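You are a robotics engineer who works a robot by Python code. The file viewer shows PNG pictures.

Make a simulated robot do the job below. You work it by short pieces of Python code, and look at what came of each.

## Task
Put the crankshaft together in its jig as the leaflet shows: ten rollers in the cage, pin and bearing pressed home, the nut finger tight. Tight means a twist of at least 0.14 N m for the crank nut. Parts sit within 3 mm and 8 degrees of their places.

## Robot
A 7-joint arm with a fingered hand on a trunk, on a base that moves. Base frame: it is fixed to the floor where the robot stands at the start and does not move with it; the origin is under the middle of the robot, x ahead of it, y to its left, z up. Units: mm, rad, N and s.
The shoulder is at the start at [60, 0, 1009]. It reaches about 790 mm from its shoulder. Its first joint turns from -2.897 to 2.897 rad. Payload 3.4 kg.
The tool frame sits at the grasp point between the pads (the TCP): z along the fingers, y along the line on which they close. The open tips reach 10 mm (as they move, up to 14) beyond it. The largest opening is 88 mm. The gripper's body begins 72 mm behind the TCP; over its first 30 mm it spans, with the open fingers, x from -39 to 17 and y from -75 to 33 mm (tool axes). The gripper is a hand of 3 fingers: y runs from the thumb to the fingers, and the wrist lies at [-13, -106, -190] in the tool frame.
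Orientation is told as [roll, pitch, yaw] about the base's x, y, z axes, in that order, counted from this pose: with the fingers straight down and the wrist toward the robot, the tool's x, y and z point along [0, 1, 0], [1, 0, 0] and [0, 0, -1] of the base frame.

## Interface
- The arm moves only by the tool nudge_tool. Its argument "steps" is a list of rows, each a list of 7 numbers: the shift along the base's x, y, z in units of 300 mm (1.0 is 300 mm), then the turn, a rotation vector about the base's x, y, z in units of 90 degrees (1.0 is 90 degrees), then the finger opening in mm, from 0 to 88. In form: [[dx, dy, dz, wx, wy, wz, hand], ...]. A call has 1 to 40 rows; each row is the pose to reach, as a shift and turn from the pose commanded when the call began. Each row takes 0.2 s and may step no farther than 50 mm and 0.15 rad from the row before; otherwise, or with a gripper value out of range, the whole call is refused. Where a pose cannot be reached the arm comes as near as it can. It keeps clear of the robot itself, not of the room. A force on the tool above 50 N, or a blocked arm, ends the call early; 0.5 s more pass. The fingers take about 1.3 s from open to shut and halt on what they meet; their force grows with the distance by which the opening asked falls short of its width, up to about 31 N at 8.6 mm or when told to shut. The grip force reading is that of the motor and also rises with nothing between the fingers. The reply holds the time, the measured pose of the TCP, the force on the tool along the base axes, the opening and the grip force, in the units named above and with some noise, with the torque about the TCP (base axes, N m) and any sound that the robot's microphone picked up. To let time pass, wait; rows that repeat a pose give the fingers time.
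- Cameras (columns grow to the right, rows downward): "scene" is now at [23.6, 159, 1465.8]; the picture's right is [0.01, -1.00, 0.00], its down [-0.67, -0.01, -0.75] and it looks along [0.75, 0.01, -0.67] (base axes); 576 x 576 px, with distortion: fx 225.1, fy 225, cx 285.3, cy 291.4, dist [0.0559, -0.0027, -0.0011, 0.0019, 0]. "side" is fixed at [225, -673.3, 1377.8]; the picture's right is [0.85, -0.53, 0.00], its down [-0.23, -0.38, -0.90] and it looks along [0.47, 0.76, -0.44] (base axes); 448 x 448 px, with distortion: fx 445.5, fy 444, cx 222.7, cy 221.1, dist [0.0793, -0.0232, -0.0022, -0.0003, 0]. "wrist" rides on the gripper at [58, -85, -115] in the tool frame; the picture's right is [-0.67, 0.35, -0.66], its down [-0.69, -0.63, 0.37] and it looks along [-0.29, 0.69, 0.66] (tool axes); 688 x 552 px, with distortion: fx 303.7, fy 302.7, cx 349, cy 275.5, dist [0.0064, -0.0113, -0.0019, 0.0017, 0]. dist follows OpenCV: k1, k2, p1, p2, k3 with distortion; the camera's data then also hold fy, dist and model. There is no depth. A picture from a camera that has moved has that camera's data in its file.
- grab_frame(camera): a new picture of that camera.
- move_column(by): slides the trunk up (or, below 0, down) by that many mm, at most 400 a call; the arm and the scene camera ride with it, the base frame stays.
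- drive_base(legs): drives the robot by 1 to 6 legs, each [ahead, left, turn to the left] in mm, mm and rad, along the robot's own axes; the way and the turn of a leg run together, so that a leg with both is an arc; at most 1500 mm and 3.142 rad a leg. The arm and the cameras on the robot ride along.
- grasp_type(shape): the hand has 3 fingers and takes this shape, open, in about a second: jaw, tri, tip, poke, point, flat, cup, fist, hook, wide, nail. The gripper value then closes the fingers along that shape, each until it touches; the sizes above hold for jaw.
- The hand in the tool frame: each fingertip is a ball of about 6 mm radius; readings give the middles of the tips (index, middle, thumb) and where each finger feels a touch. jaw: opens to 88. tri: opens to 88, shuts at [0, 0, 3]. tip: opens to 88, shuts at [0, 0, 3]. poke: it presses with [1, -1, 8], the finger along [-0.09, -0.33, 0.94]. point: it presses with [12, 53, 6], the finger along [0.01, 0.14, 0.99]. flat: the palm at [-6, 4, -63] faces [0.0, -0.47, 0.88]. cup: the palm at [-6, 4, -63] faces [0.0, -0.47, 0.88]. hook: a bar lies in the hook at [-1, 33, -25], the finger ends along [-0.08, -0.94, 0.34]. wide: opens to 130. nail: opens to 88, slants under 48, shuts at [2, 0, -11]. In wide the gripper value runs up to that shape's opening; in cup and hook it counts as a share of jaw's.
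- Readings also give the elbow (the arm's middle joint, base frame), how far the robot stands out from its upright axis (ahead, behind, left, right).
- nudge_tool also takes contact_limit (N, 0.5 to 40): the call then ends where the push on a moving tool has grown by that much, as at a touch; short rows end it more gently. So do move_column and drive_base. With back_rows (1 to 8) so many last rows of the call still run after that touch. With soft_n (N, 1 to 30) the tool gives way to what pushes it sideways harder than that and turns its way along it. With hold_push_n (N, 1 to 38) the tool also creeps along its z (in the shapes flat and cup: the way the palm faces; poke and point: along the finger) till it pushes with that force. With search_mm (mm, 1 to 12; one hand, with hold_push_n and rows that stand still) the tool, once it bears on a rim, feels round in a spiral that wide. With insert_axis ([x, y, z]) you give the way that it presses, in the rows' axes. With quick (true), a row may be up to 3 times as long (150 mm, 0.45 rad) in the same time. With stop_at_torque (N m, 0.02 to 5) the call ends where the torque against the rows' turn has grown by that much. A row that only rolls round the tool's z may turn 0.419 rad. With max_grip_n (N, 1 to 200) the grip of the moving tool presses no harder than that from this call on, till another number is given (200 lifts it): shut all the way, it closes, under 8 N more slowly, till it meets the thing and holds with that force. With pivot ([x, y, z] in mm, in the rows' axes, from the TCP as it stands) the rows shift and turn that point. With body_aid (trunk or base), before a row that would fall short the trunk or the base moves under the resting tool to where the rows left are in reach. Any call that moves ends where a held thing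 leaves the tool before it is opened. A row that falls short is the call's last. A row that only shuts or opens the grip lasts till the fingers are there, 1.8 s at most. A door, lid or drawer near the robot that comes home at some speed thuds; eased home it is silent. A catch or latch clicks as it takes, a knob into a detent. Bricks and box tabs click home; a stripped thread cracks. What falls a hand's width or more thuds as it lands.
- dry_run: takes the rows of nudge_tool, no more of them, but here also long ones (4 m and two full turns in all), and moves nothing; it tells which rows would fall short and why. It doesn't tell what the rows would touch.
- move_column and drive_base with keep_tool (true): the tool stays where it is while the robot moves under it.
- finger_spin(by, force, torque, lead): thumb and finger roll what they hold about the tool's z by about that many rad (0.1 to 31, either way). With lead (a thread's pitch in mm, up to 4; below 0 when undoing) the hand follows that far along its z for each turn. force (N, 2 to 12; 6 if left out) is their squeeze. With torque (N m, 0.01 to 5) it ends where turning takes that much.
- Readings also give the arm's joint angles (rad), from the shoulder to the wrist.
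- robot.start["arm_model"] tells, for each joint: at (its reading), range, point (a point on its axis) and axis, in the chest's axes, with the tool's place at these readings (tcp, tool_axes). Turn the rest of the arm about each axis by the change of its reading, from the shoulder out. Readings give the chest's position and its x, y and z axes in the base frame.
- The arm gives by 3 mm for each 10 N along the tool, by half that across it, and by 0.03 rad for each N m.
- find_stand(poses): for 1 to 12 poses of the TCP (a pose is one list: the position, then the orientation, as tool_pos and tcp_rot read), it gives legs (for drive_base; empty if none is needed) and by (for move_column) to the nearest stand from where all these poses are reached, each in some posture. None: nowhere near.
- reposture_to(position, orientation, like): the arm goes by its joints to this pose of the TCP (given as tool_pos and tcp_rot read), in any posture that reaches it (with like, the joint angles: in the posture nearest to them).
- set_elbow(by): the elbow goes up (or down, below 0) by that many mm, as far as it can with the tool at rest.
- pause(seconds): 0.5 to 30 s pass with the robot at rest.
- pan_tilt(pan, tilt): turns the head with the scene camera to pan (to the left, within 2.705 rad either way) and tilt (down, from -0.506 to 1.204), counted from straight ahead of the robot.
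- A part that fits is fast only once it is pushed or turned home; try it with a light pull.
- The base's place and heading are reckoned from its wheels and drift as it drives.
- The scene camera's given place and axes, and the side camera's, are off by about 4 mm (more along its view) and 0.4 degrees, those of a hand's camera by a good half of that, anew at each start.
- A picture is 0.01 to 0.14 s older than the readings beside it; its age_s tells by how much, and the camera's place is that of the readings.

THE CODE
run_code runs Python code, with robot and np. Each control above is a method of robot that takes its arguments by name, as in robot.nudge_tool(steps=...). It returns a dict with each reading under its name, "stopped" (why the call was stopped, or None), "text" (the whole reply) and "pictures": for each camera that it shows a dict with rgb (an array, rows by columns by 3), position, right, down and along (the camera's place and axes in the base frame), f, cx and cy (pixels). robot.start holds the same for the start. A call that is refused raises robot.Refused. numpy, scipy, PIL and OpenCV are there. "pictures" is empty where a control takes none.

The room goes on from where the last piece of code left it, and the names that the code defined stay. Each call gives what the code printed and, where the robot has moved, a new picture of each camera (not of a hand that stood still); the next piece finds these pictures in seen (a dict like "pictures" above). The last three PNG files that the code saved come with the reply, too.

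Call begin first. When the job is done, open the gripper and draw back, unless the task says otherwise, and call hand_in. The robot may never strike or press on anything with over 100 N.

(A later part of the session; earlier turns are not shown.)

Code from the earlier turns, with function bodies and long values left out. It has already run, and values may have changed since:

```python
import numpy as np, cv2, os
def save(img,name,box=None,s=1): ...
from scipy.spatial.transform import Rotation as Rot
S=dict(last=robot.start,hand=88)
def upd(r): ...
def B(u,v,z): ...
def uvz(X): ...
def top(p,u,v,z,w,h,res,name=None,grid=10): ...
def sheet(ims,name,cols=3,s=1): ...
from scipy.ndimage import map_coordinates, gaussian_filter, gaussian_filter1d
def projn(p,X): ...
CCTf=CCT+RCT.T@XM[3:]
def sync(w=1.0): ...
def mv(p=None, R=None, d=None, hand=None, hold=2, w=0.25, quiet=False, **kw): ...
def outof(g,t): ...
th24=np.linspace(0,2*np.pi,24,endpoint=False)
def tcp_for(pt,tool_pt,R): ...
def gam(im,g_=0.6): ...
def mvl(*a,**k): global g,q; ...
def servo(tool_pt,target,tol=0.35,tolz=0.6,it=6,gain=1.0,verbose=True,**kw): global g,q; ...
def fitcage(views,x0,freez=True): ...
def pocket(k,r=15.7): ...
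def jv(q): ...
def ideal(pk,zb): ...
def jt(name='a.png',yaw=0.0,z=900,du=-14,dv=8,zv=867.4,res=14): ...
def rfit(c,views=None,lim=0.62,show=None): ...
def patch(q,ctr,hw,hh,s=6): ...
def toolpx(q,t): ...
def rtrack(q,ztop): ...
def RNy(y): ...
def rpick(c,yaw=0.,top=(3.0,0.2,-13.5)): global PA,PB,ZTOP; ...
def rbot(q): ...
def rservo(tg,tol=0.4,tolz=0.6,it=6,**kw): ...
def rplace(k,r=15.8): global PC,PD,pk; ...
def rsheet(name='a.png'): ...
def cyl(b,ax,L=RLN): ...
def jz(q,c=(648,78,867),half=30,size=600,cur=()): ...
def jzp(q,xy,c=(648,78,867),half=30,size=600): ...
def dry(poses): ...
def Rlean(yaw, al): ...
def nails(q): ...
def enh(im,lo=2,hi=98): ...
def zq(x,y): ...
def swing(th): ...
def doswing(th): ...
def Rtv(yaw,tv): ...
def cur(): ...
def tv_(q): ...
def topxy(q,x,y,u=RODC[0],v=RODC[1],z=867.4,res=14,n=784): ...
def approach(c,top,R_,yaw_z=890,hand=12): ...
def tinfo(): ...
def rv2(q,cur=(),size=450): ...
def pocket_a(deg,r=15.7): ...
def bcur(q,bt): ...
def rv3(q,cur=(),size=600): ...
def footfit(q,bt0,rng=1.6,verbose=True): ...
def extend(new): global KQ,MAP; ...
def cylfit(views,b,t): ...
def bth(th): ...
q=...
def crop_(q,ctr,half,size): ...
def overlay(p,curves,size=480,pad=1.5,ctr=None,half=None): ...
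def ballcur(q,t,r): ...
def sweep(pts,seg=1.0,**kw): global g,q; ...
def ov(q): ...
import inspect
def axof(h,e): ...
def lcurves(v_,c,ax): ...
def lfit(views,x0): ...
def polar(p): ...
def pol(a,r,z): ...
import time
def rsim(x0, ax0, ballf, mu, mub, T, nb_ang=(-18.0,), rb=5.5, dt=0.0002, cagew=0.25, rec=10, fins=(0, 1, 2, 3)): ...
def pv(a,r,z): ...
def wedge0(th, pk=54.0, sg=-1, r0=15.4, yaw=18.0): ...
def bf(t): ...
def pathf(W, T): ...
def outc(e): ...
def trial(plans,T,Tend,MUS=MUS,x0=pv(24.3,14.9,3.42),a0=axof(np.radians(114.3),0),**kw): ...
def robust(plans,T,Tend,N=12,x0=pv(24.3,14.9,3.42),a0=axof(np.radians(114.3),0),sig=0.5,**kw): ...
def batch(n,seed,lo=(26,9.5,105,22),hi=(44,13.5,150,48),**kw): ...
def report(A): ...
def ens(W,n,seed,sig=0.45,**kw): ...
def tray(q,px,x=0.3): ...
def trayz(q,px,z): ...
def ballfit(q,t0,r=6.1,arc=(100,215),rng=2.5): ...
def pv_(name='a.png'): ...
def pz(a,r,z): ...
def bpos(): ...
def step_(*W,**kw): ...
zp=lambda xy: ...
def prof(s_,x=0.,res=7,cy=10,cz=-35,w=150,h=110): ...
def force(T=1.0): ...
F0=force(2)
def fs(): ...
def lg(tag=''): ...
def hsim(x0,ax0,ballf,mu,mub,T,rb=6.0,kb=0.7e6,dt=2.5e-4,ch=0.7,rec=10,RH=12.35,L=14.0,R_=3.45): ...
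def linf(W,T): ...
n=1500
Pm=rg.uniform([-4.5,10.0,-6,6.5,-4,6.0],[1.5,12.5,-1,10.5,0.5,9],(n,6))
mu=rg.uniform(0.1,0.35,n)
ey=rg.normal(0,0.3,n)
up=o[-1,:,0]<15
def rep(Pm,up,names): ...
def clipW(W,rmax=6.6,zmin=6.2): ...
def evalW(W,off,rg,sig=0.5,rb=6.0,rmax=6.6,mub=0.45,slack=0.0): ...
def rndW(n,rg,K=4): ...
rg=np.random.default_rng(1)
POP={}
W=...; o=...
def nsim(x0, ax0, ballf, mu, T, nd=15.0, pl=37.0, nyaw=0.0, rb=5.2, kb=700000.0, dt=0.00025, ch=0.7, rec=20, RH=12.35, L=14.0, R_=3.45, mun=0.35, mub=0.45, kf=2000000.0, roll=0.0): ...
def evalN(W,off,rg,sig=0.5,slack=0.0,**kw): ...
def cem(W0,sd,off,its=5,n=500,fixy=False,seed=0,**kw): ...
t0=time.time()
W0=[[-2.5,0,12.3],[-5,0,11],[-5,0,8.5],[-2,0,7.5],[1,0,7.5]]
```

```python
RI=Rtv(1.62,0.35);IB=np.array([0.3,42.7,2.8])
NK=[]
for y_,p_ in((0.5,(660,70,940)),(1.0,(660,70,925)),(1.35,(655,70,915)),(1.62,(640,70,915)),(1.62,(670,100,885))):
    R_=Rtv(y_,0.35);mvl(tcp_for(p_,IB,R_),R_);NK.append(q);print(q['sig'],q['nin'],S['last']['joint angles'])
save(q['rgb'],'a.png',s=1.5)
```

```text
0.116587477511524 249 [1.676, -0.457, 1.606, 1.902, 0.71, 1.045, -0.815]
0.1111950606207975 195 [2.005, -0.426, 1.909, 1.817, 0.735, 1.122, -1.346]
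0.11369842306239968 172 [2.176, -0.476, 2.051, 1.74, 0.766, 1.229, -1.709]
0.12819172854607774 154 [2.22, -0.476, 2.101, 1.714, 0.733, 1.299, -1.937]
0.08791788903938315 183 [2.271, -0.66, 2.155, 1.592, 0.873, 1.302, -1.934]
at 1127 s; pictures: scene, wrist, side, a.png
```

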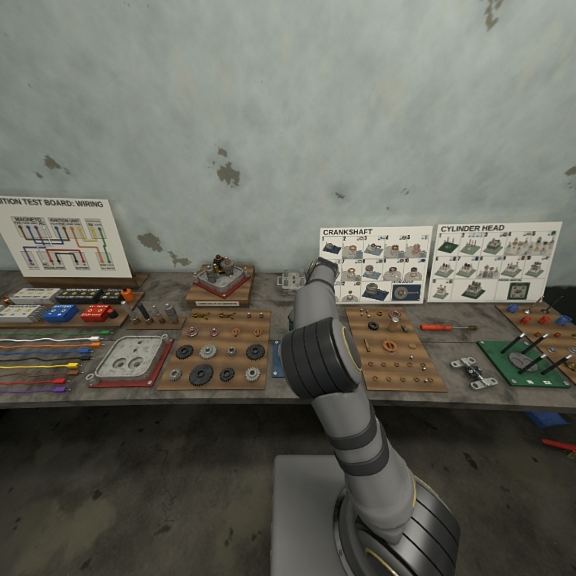

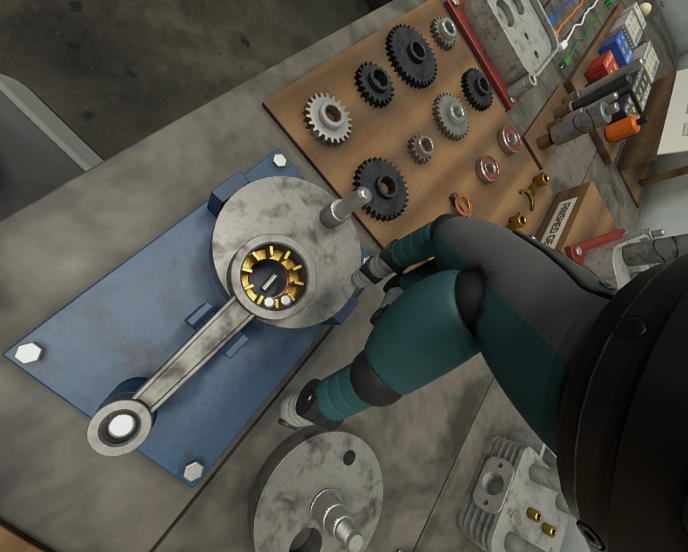

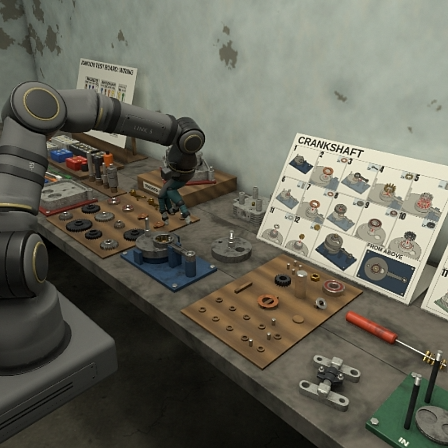

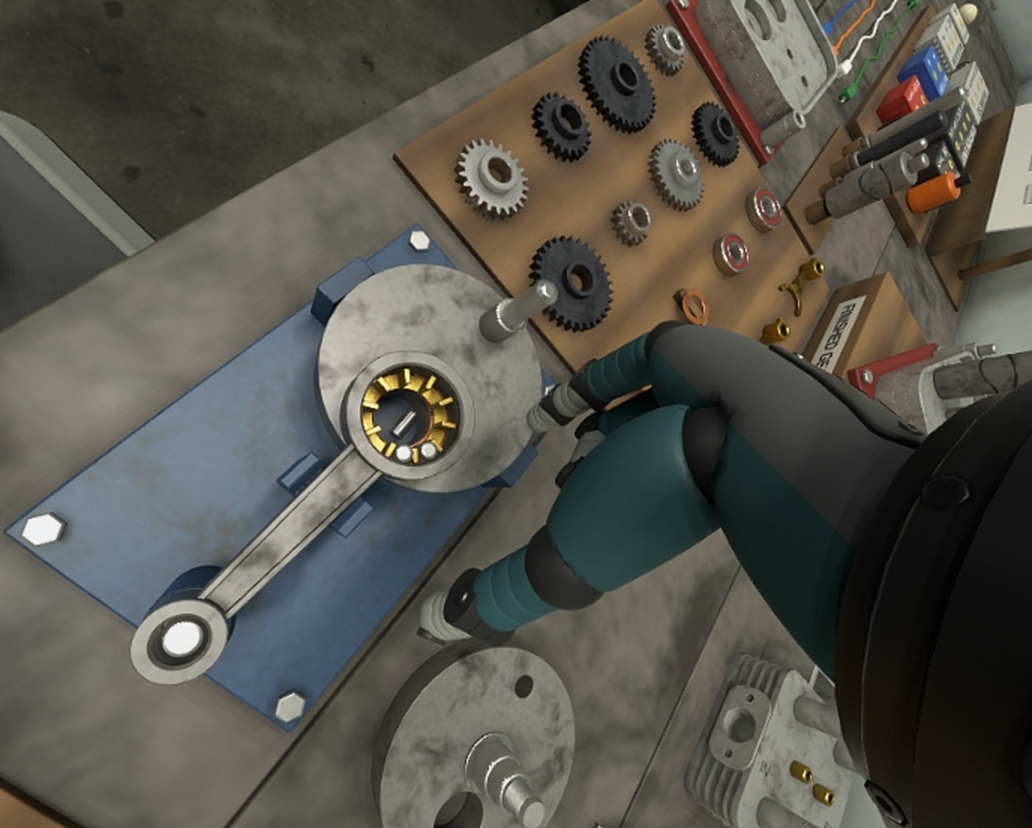

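```python
r=upd(robot.set_elbow(by=120));sync();print(r['joint angles'],r['elbow'])
def Rfy(yaw,tv,ty): return Rtv(yaw,tv)@Rot.from_rotvec([0,ty,0]).as_matrix()
RI=Rfy(1.62,0.35,0.11);print('tool x in bench',uvz(RI[:,0]))
mvl(tcp_for((672,100,866),IB,RI),RI);IB=ballfit(q,S['last']['fingertips'][0],r=5.4,arc=(130,300),rng=1.5);IB[2]=2.8;print(IB,S['last']['fingertips'])
mvl(d=np.array([672,100,859.5])-outof(q,IB),hold=4);lg()
for i in range(9):
    mvl(d=(0,0,-0.7),hold=5);lg()
    if fs()[2]>2: break
TT=[]
for i in range(12):
    r=upd(robot.pause(seconds=0.5))
    if r.get('touch') and r['touch'][0]: TT.append(r['touch'][0]+r['fingertips'][0])
TT=np.array(TT);print(TT.mean(0),TT.std(0),len(TT));print(ballfit(q,IB,r=5.4,arc=(130,300),rng=2.5))
save(jz(q,c=outof(q,IB),half=35,size=600,cur=[ballcur(q,IB,5.4)]),'a.png')
```

```text
[2.45, -0.541, 2.433, 1.59, 0.688, 1.21, -1.834] [373.1, 130.0, 1217.6]
tool x in bench [-0.99 -0.01  0.1 ]
[ 0.4 43.3  2.8] [[-0.2, 42.1, 3.7], [-6.5, -2.7, -41.0], [-0.2, -44.2, 1.6]]
 [671.73  99.54 859.12] [ 0.02 -0.07 -0.13] gap 74.0 grip 0.1 [-0.2, 42.1, 3.7] None 
 [671.76  99.59 859.22] [-0.07 -0.    0.28] gap 74.0 grip 0.0 [-0.2, 42.1, 3.7] None 
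 [671.7   99.98 858.22] [-0.12 -0.01 -0.14] gap 74.0 grip 0.1 [-0.2, 42.1, 3.7] None 
 [671.5   99.45 857.27] [ 0.05 -0.14  0.65] gap 75.6 grip 0.1 [-0.3, 42.7, 5.3] [[1.6, 48.1, 8.4], None, None] 
 [671.48  99.51 857.14] [ 0.25 -0.25  0.39] gap 73.1 grip 0.1 [0.2, 43.3, 2.2] [[3.0, 48.7, 8.4], None, None] 
 [671.57  99.45 857.11] [ 0.06 -0.21  3.51] gap 73.8 grip 0.0 [0.0, 42.5, 3.9] [[1.1, 47.9, 7.6], None, None] 
[ 2.12 47.89  7.92  0.   43.22  3.44] [0.39 0.35 0.38 0.   0.25 0.49] 12
[-0.45 44.1   2.8 ]
at 1143 s; pictures: scene, wrist, side, a.png
```

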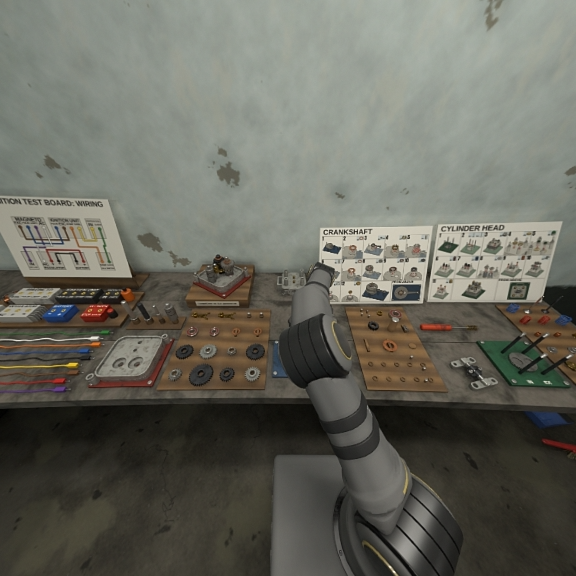

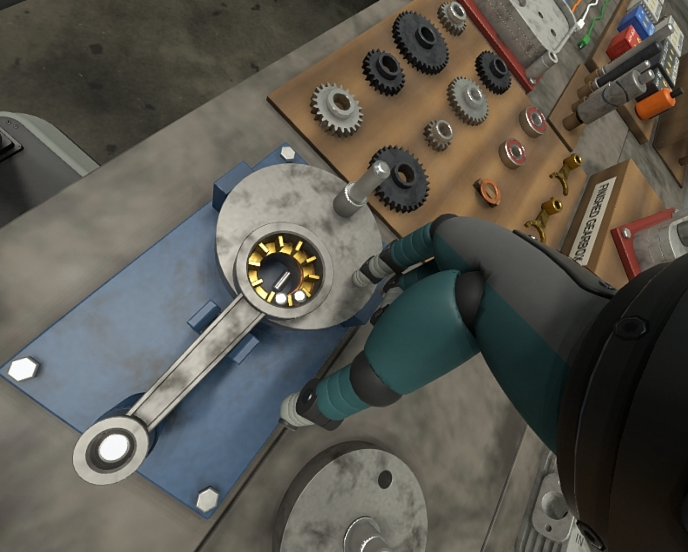

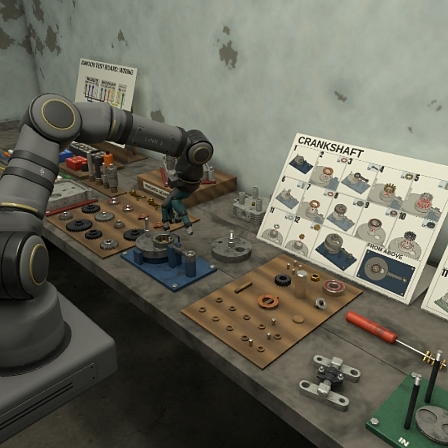

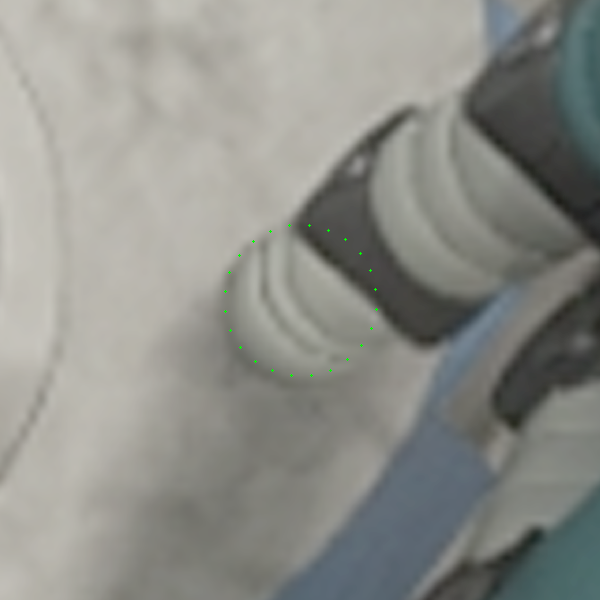

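```python
NT=np.array([0,47.9,7.7])
mvl(d=(0,0,20));RI=Rfy(1.62,0.5,0.11);mv((680,20,1010),RI,quiet=True)
def repost(like):
    r=upd(robot.reposture_to(position=list(S['last']['tool_pos']),orientation=list(S['last']['tcp_rot']),like=like));sync();print(r['joint angles'],r['elbow'],r['stopped'])
repost([0.4,0.2,0.3,1.7,0.2,1.3,-1.6])
src=inspect.getsource(evalN).replace("clipW(W+E,7.4,6.4)","clipW(W+E,7.4,ZMIN)");exec(src)
src=inspect.getsource(cem).replace("7.2,6.4)","7.2,ZMIN-0.5)");exec(src)
ZMIN=10.3;t0=time.time()
W0=[[-2.4,0,12.1],[-5.2,0,10.8],[-5.5,0,9.8],[-2.2,0,9.8],[1.5,0,9.8]]
mB,sdB=cem(W0,np.array([0.8,0.01,0.5]),0.,its=3,nd=17.5,pl=35.);print(time.time()-t0)
W0=[[-4.2,3.5,12.1],[-6.2,3,10.8],[-6.3,3,9.8],[-3.2,3,9.8],[1.,2,9.8]]
mC,sdC=cem(W0,np.array([0.8,1.0,0.5]),4.7,its=4,nd=17.5,pl=35.);print(time.time()-t0)
```

```text
[-0.042, 0.483, 0.12, 1.182, 0.103, 1.548, -1.419] [402.4, 66.9, 1218.9] None
0 up 0.44 lowmu 0.38 himu 0.49 [[-2.4, 0.0, 12.1], [-5.1, 0.0, 10.8], [-5.7, 0.0, 10.0], [-2.3, -0.0, 10.0], [1.5, 0.0, 10.0]]
1 up 0.53 lowmu 0.46 himu 0.60 [[-2.4, 0.0, 12.0], [-5.1, 0.0, 10.8], [-5.7, 0.0, 10.0], [-2.3, 0.0, 10.1], [1.5, 0.0, 10.0]]
2 up 0.57 lowmu 0.52 himu 0.61 [[-2.4, 0.0, 12.1], [-5.1, 0.0, 10.8], [-5.7, 0.0, 10.0], [-2.3, 0.0, 10.1], [1.5, 0.0, 10.0]]
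sd [[0.3, 0.0, 0.3], [0.5, 0.0, 0.3], [0.4, 0.0, 0.1], [0.5, 0.0, 0.1], [0.4, 0.0, 0.1]]
64.94913268089294
0 up 0.04 lowmu 0.04 himu 0.04 [[-4.1, 3.6, 12.1], [-6.1, 2.9, 10.9], [-6.5, 2.2, 10.0], [-3.1, 3.0, 10.1], [1.0, 2.0, 10.0]]
1 up 0.06 lowmu 0.06 himu 0.06 [[-4.1, 3.7, 12.0], [-6.1, 2.8, 11.0], [-6.6, 2.0, 10.0], [-3.2, 2.9, 10.0], [0.9, 1.9, 10.0]]
2 up 0.07 lowmu 0.07 himu 0.07 [[-4.1, 4.0, 12.0], [-6.1, 2.8, 11.0], [-6.6, 1.9, 10.1], [-3.3, 2.7, 10.0], [0.9, 1.9, 10.0]]
3 up 0.13 lowmu 0.14 himu 0.13 [[-4.1, 4.1, 11.9], [-6.0, 2.8, 11.0], [-6.7, 1.9, 10.1], [-3.3, 2.8, 10.0], [1.0, 1.9, 10.0]]
sd [[0.2, 0.5, 0.3], [0.3, 0.4, 0.2], [0.1, 0.3, 0.1], [0.4, 0.4, 0.1], [0.2, 0.3, 0.1]]
160.22603368759155
at 1149 s; pictures: scene, wrist, side
```

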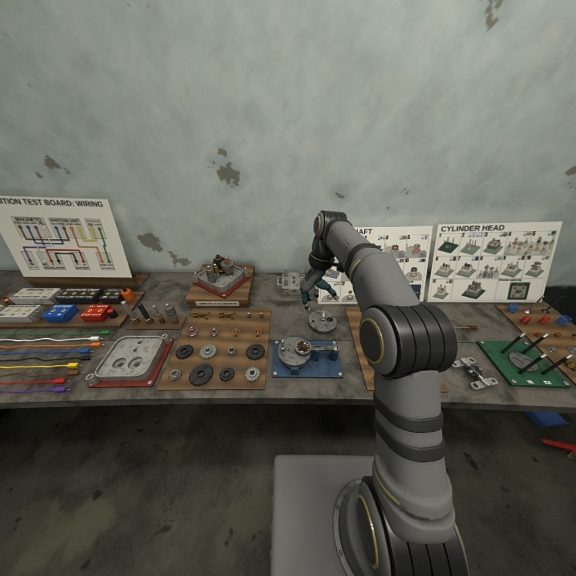

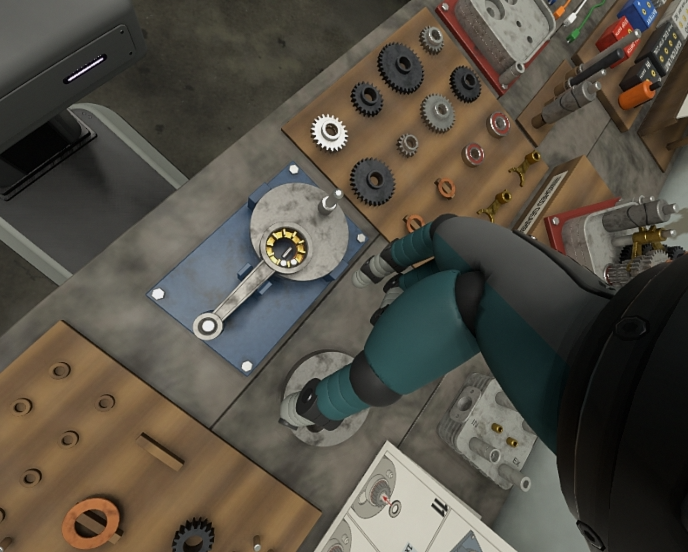

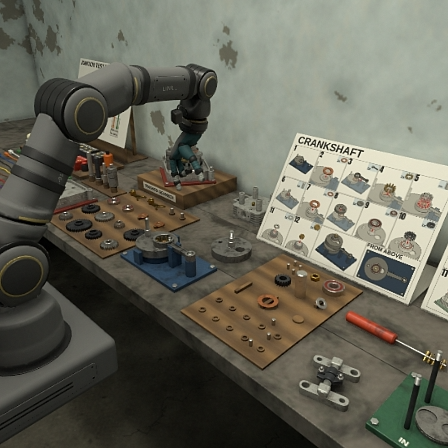

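```python
HC=np.array([634.4,69.0]);ZH=830.8
def camover(du=0,dv=0,z=885):
    R_=S['cR'];off=uvz(R_@(CCTf-IB));return np.array([HC[0]+du-off[0],HC[1]+dv-off[1],z])
def hfit(q,name='a.png',Lr=14.0,Rr=3.45):
    res=8;ims={}
    def plane(z): return np.log(gaussian_filter(top(q,HC[0],HC[1],z,34,34,res,grid=0).astype(float),(1.2,1.2,0))+12)
    im=plane(ZH+3.45);gy,gx=np.gradient(im,axis=(0,1));c0=(im.shape[0]-1)/2
    def px(P): return c0-(P[...,0]-HC[0])*res,c0-(P[...,1]-HC[1])*res
    def ed(P,n,gx,gy):
        r_,c_=px(P);s=0
        for k in range(3): s=s+(map_coordinates(gy[...,k],[r_,c_],order=1)*n[...,0]+map_coordinates(gx[...,k],[r_,c_],order=1)*n[...,1])**2
        return np.sqrt(np.sqrt(s)+0.002)
    def scl(X):
        a=np.stack([np.cos(X[:,2]),np.sin(X[:,2])],-1)[:,None];b=a[...,::-1]*[-1,1];C=X[:,None,:2];L_=np.linspace(-5.5,5.5,8)[None,:,None];W_=np.linspace(-2,2,4)[None,:,None];s=0
        for sg in(-1,1): s=s+ed(C+a*L_+sg*b*Rr,b+0*L_,gx,gy).sum(1)+ed(C+sg*a*(Lr/2-0.1)+b*W_,a+0*W_,gx,gy).sum(1)
        return s/24
    gr=np.arange(-7.5,7.6,0.4);X=np.array([(a,b,h) for a in gr for b in gr for h in np.arange(0,np.pi,np.pi/45)]);ca=np.abs(X[:,0]*np.cos(X[:,2])+X[:,1]*np.sin(X[:,2]));cb=np.abs(-X[:,0]*np.sin(X[:,2])+X[:,1]*np.cos(X[:,2]))
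    X=X[np.hypot(ca+6.3,cb+3.3)<12.7];X[:,:2]+=HC;s=scl(X);x=X[s.argmax()]
    X=x+np.array([(a,b,h) for a in np.linspace(-.4,.4,9) for b in np.linspace(-.4,.4,9) for h in np.linspace(-.07,.07,9)]);s=scl(X);x=X[s.argmax()];sl=s.max()
    im2=plane(ZH+13.5);gy2,gx2=np.gradient(im2,axis=(0,1));gr=np.arange(-9.2,9.3,0.15);Y=np.array([(a,b) for a in gr for b in gr if np.hypot(a,b)<9.3]);n=np.c_[np.cos(th24),np.sin(th24)][None]
    su=ed(HC+Y[:,None]+3.2*n,n+0*Y[:,None],gx2,gy2).mean(1);y=HC+Y[su.argmax()]
    h=x[2];a=np.array([np.cos(h),np.sin(h)])
    if (x[:2]-HC)@a<0: h+=np.pi;a=-a
    b=np.array([-a[1],a[0]]);out=dict(c=x[:2],h=h,along=(x[:2]-HC)@a,off=(x[:2]-HC)@b,up=y,sl=sl,su=su.max())
    print('lying c',x[:2],'head %.0f along %.2f off %.2f score %.3f | upright'%(np.degrees(h),out['along'],out['off'],sl),y,'score %.3f'%su.max())
    t=gam(top(q,HC[0],HC[1],ZH+3.45,56,56,12,grid=5),0.7).copy();cc=(t.shape[0]-1)/2
    for sa in(-1,1):
        for sb in(-1,1): p_=x[:2]+sa*a*Lr/2+sb*b*Rr;cv2.circle(t,(int(cc-(p_[1]-HC[1])*12),int(cc-(p_[0]-HC[0])*12)),2,(255,0,0),-1)
    if name: save(t,name)
    out['im']=t;return out
def look(name='a.png'):
    p_=outof(q,IB)
    if p_[2]<880: mvl(d=(0,0,884-p_[2]),step=12)
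    c_=camover(-6,-6,885);mvl(tcp_for(c_,IB,RI),RI);return hfit(q,name)
S['cR']=S['cR'];mvl(tcp_for((680,100,900),IB,RI),RI);print(camover(-6,-6));H=look();print(q['sig'],S['last']['fingertips'],ballfit(q,IB,r=5.4,arc=(130,300),rng=2.5))
```

```text
[670.58 119.11 885.  ]
lying c [639.2  71.8] head 92 along 2.63 off -4.89 score 0.325 | upright [639.15  68.05] score 0.311
0.09238408942087196 [[-0.4, 42.2, 2.6], [-6.5, -2.7, -41.0], [0.4, -43.8, 2.0]] [-0.6  43.05  2.8 ]
at 1151 s; pictures: scene, wrist, side, a.png
```

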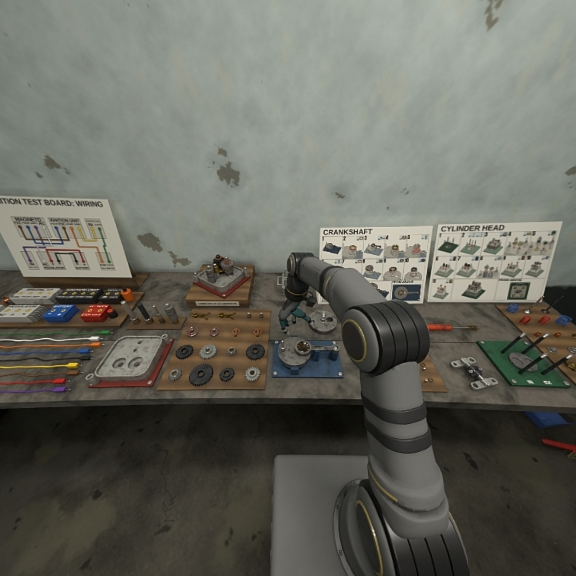

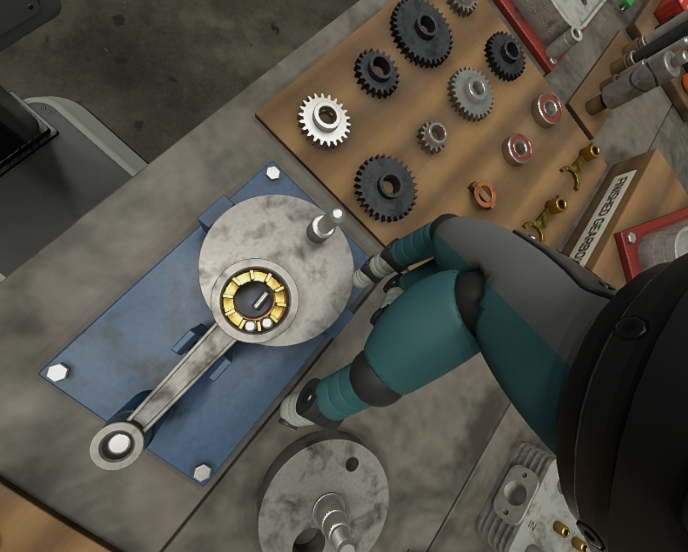

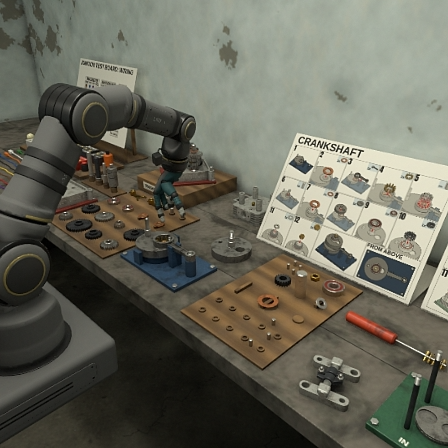

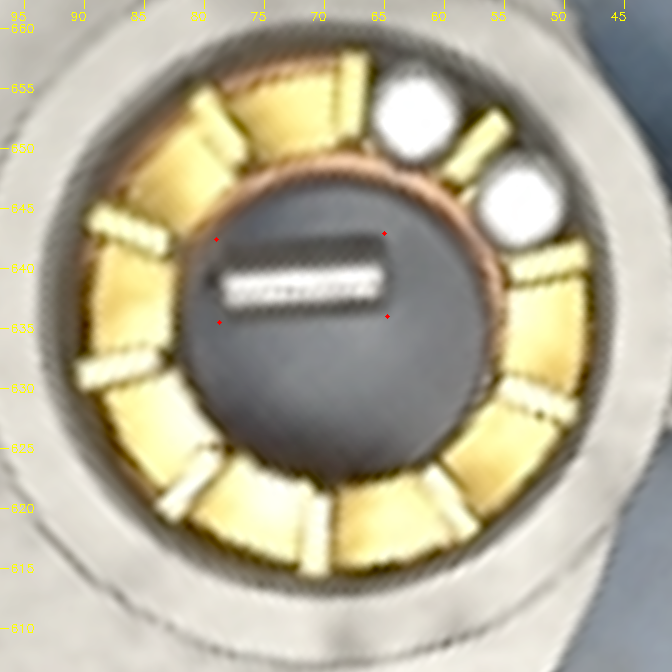

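```python
IB=np.array([-0.3,43.0,2.8]);NT=np.array([-0.3,47.7,7.6])
def lg2(tag=''):
    L=S['last'];tc=L.get('touch');tw=[None if t is None else outof(q,t).round(1).tolist() for t in tc] if tc else None
    print(tag,'nail',(outof(q,NT)-[*HC,ZH]).round(1),'F',fs().round(1),'tip',L['fingertips'][0],tw,L['stopped'] or '')
def hp(x,y,z): return np.array([HC[0]+x,HC[1]+y,ZH+z])
def enter(p_,zs=(26,)):
    mvl(tcp_for(hp(0,0,54),IB,RI),RI);servo(IB,hp(0,-1,45),tol=0.8,tolz=2,it=2,verbose=False)
    mvl(d=hp(p_[0]*0.6,p_[1]*0.6,18)-outof(q,NT),step=6,contact_limit=2.5)
    if S['last']['stopped']: lg2('STOP');return False
    servo(NT,hp(*p_),tol=0.35,tolz=0.6,it=5,gain=0.9,verbose=False);lg2('in');return True
enter((5.0,1.5,10))
def touchdown(Fz=0.9,n=8,dz=0.6,xy=None):
    for i in range(n):
        e=np.zeros(2) if xy is None else 0.6*(HC+xy-outof(q,NT)[:2])
        mvl(d=(e[0],e[1],-dz),hold=5);lg2()
        if fs()[2]>Fz: return True
touchdown(xy=np.array((5.0,1.5)))
save(jz(q,c=(635,69,855),half=45,size=700),'a.png')
```

```text
in nail [ 4.8  1.3 10.1] F [-0.1 -0.7  0.4] tip [-0.8, 43.1, 4.0] None 
 nail [ 4.8  1.3 10. ] F [-0.  -0.5  0.6] tip [-0.8, 43.1, 4.0] None 
 nail [4.6 1.8 9.8] F [-0.  -0.4  0.2] tip [-0.8, 43.1, 4.0] None 
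 nail [4.4 2.3 8.7] F [-0.5 -0.5  0.5] tip [-0.5, 42.2, 3.5] None 
 nail [5.2 1.7 8.4] F [-0.1 -0.3  0.6] tip [-0.5, 42.2, 3.5] None 
 nail [5.  1.2 7.3] F [ 0.  -0.4  1. ] tip [0.4, 43.4, 4.0] None
at 1172 s; pictures: scene, wrist, side, a.png
```

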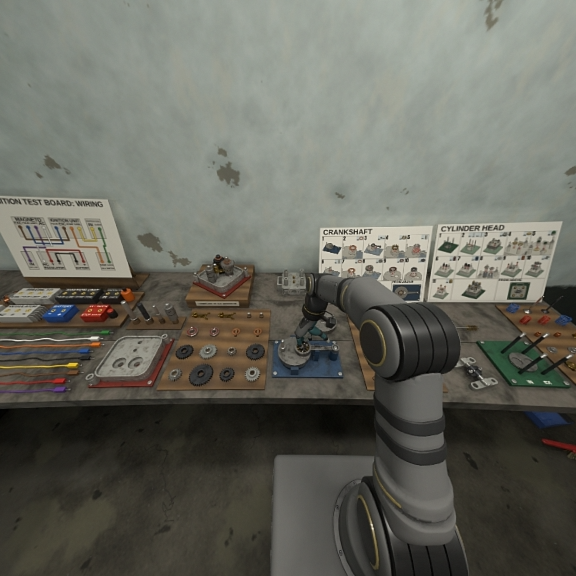

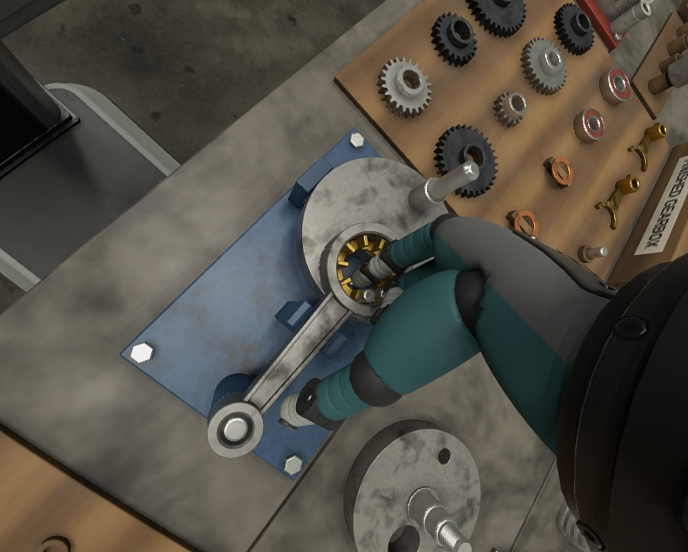

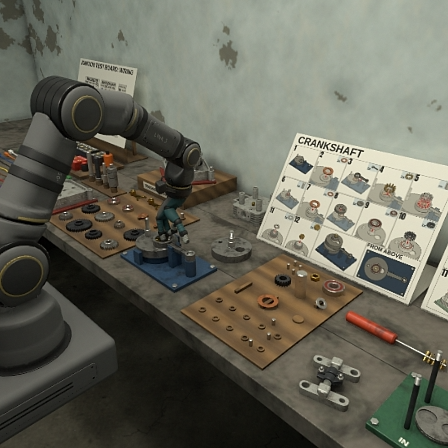

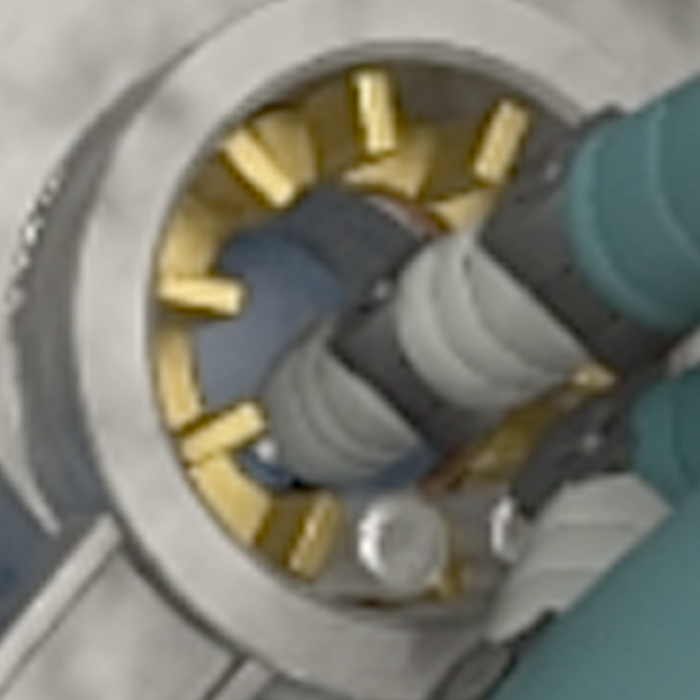

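```python
def hv(): return gam(overlay(q,[ballcur(q,IB,5.4)],size=600,half=26,ctr=projn(q,B(*hp(0,0,10)))),0.5)
V_=[]
for i in range(3):
    mvl(d=(0,0,-0.5),hold=5);lg2()
    if fs()[2]>1.4: break
V_.append(hv())
for i in range(3):
    mvl(d=(-2.6,-0.1,0),step=0.9,hold=4);lg2('roll');V_.append(hv())
sheet(V_,'a.png',cols=2)
```

```text
nail [5.  1.2 7.3] F [-0.3 -0.6  0.8] tip [0.4, 43.4, 4.0] None 
 nail [5.8 0.7 7.1] F [-0.3 -0.2  0.6] tip [0.4, 43.4, 4.0] None 
 nail [5.6 1.4 6.5] F [-0.2 -0.5  2.1] tip [-0.1, 41.7, 3.8] None 
roll nail [2.9 0.9 6.6] F [-0.1 -0.3  0.2] tip [-0.3, 42.9, 3.5] None 
roll nail [0.4 0.3 6.2] F [-0.2 -0.   0.1] tip [-0.3, 42.9, 3.5] None 
roll nail [-1.7  0.2  5.6] F [-0.1 -0.   0.2] tip [-0.3, 42.9, 3.5] None
at 1190 s; pictures: scene, wrist, side, a.png
```

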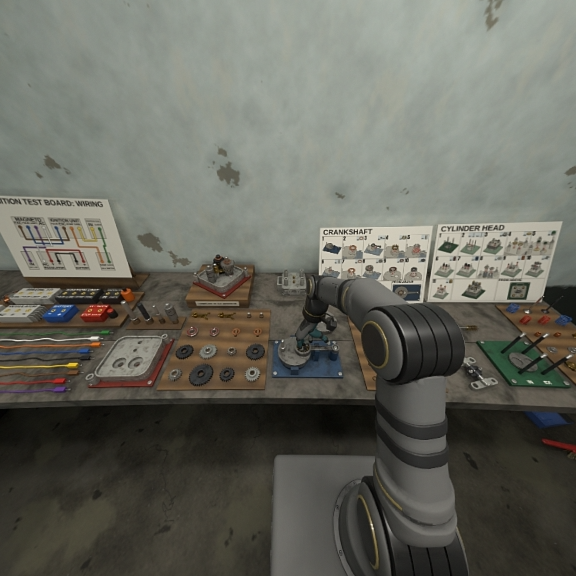

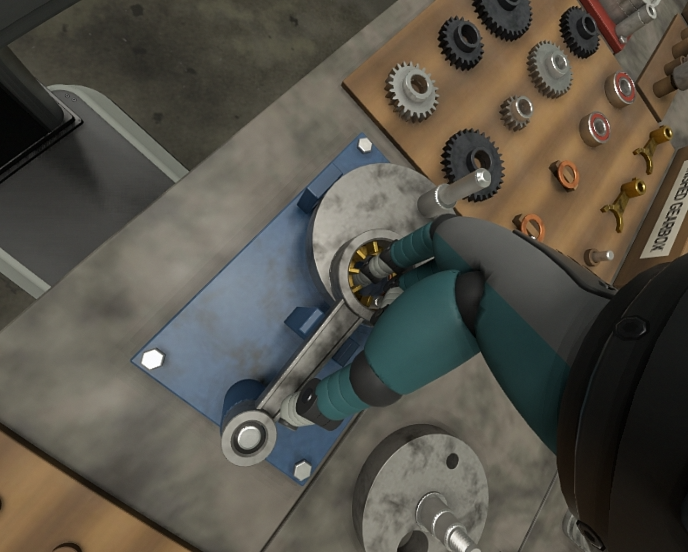

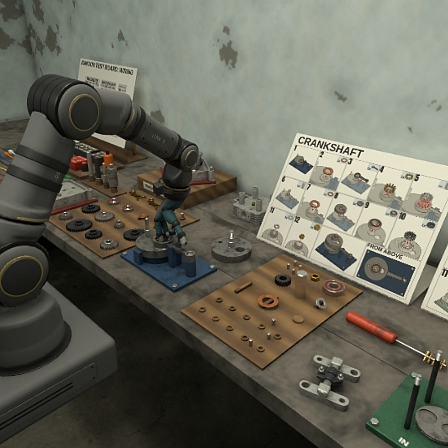

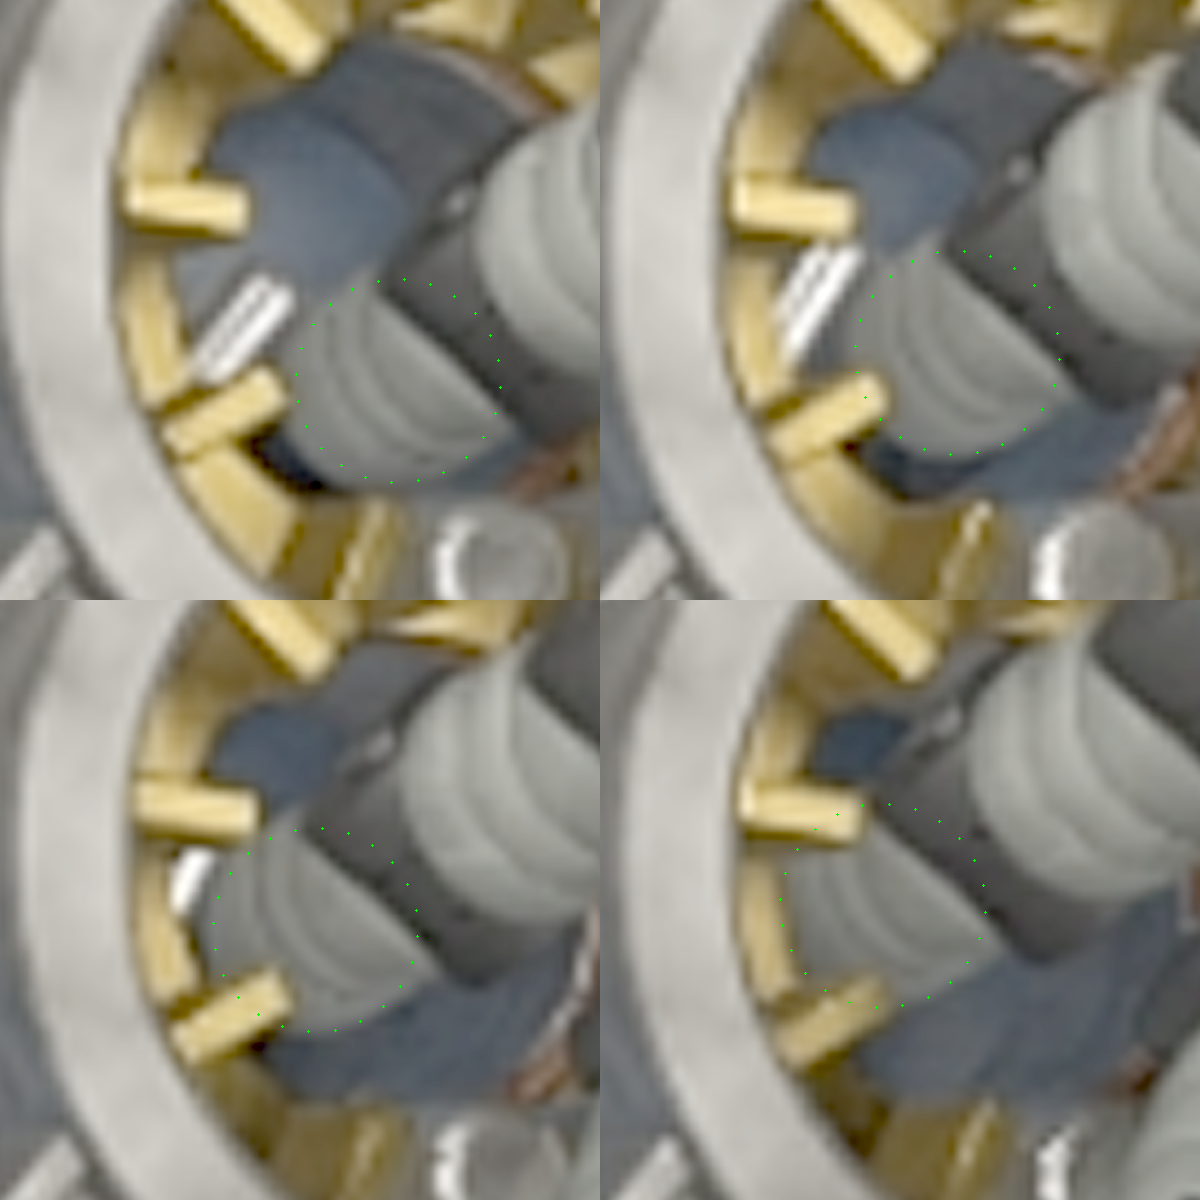

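```python
H=look()
```

```text
lying c [629.1  64.8] head 301 along 0.87 off -6.71 score 0.383 | upright [625.8   66.85] score 0.415
at 1192 s; pictures: scene, wrist, side, a.png
```

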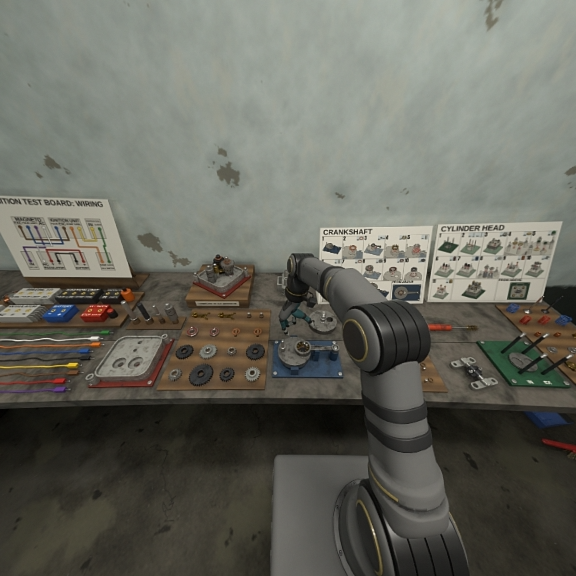

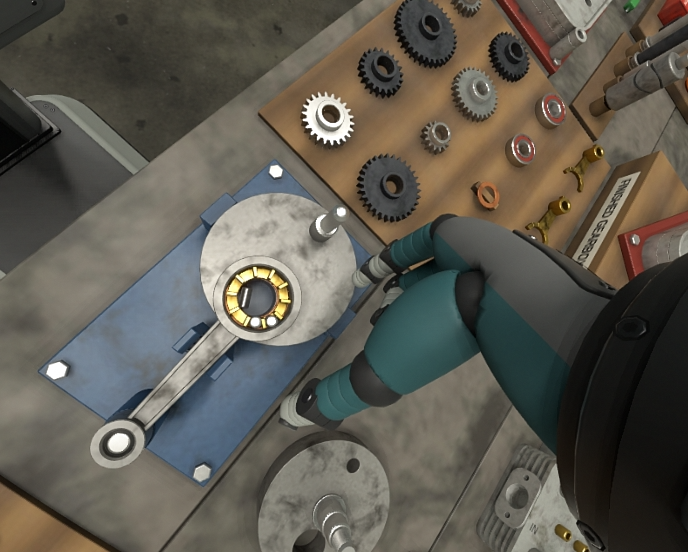

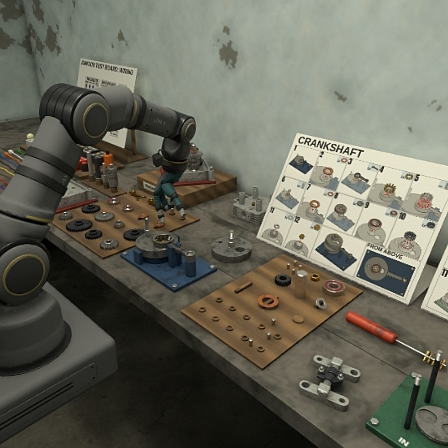

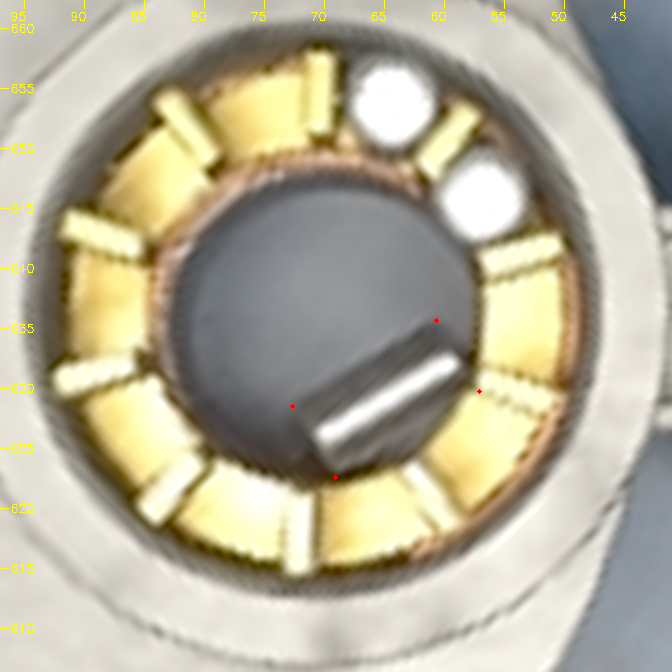

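```python
mvl(d=(0,0,25));RI=Rfy(0.54,0.35,-0.05);mvl(tcp_for(hp(0,0,80),IB,RI),RI);print(q['sig'],S['last']['joint angles'])
def hpp(a,r,z): return hp(r*np.cos(np.radians(a)),r*np.sin(np.radians(a)),z)
def lg3(tag=''):
    L=S['last'];tc=L.get('touch');tw=[None if t is None else (outof(q,t)-[*HC,ZH]).round(1).tolist() for t in tc] if tc else None
    print(tag,'ball',(outof(q,IB)-[*HC,ZH]).round(1),'F',(fs()-F0).round(2),'tip',L['fingertips'][0 if IB[1]>0 else 2],tw,L['stopped'] or '')
def enterb(p_):
    global F0
    mvl(tcp_for(hp(0,0,54),IB,RI),RI);servo(IB,hp(0,0,46),tol=0.8,tolz=2,it=2,verbose=False)
    mvl(d=hp((p_[0]-HC[0])*0.6,(p_[1]-HC[1])*0.6,p_[2]-ZH+6)-outof(q,IB),step=6,contact_limit=2.5)
    if S['last']['stopped']: lg3('STOP');return False
    servo(IB,p_,tol=0.4,tolz=0.6,it=5,gain=0.9,verbose=False);F0=force(1.5);lg3('in');return True
enterb(hpp(214,4.0,14));V_=[hv()]
for i in range(9):
    e=0.6*(hpp(214,4.0,14)-outof(q,IB));mvl(d=(e[0],e[1],-0.8),hold=5);lg3()
    if (fs()-F0)[2]>3: break
V_.append(hv());sheet(V_,'a.png',cols=2)
```

```text
0.09996629408803787 [-0.154, 0.01, 0.051, 2.07, 0.086, 0.768, -0.412]
in ball [-3.3 -2.  14.2] F [0. 0. 0.] tip [-0.3, 42.9, 3.5] None 
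 ball [-3.2 -2.  14.3] F [0.24 0.12 0.19] tip [-0.3, 42.9, 3.5] None 
 ball [-3.6 -2.4 13. ] F [-0.16  0.22  0.27] tip [-0.3, 42.9, 3.5] None 
 ball [-3.9 -1.8 12. ] F [0.28 0.08 0.94] tip [-0.3, 42.9, 3.5] [[-6.2, -2.5, 6.5], None, None] 
 ball [-3.1 -2.  11.3] F [0.06 0.2  1.39] tip [-0.3, 42.9, 3.5] [[-5.9, -2.8, 6.5], None, None] 
 ball [-3.1 -2.  11.1] F [0.2  0.34 1.  ] tip [-0.9, 42.5, 2.5] [[-4.9, -3.3, 5.9], None, None] 
 ball [-3.2 -2.3 10.1] F [0.79 0.57 2.85] tip [0.2, 42.2, 2.9] [[-7.1, -3.0, 6.0], None, None] 
 ball [-3.2 -2.5  9.3] F [1.18 1.   2.05] tip [-0.4, 44.2, 3.4] [[-6.0, -3.6, 6.4], None, None] 
 ball [-2.8 -2.2  9.1] F [2.09 1.3  2.73] tip [0.1, 42.6, 3.3] [[-5.0, -2.5, 5.9], None, None] 
 ball [-4.2 -2.   8.3] F [0.87 1.   4.79] tip [-0.1, 44.2, 3.4] None
at 1216 s; pictures: scene, wrist, side, a.png
```

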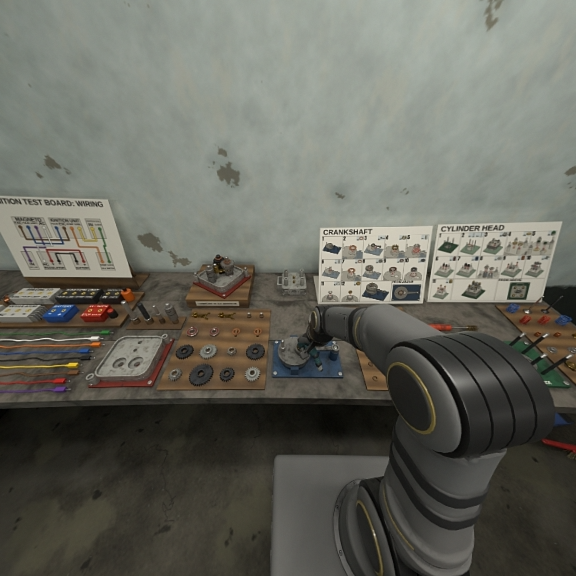

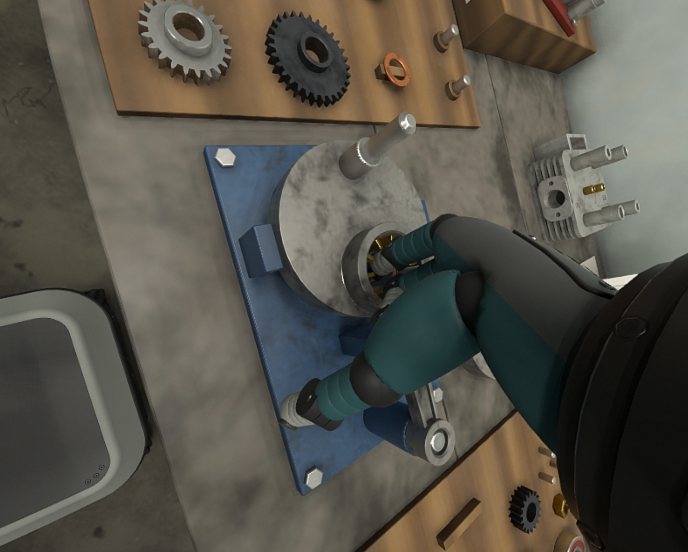

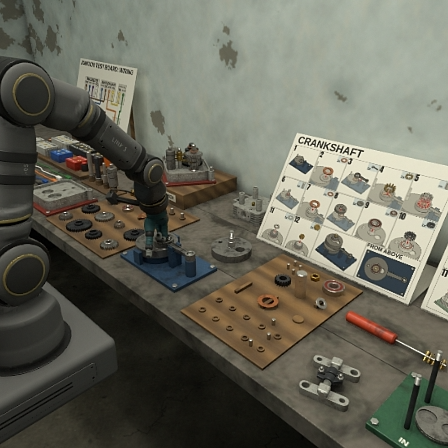

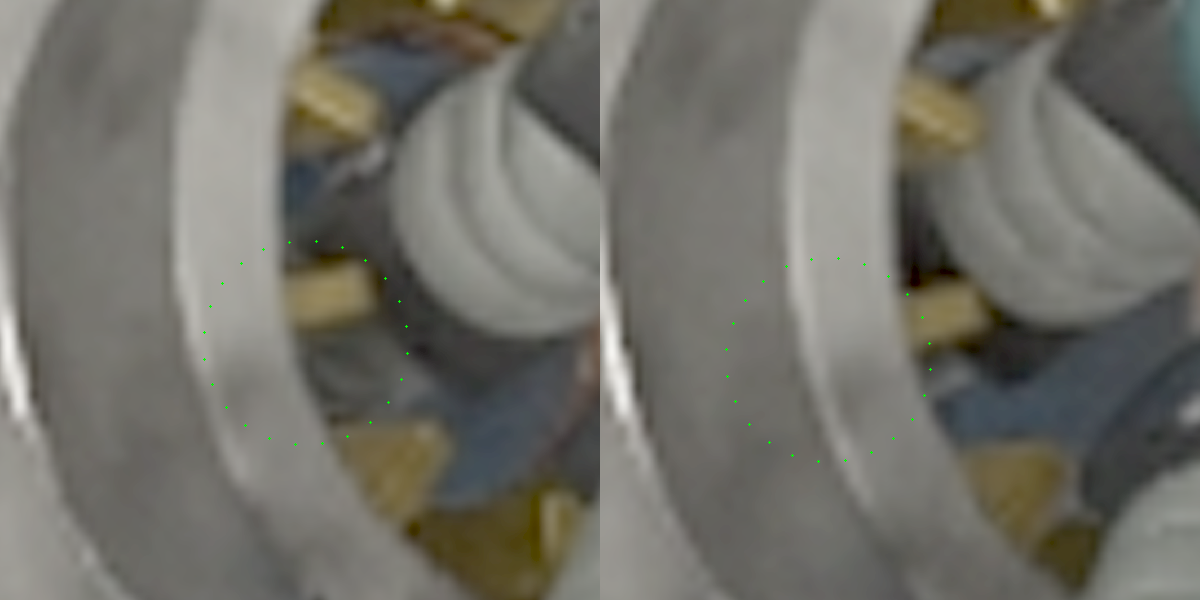

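```python
H=look();print(outof(q,IB))
```

```text
lying c [630.8  65. ] head 316 along 0.19 off -5.38 score 0.317 | upright [625.8  65.5] score 0.292
[730.79  50.56 884.28]
at 1221 s; pictures: scene, wrist, side, a.png
```

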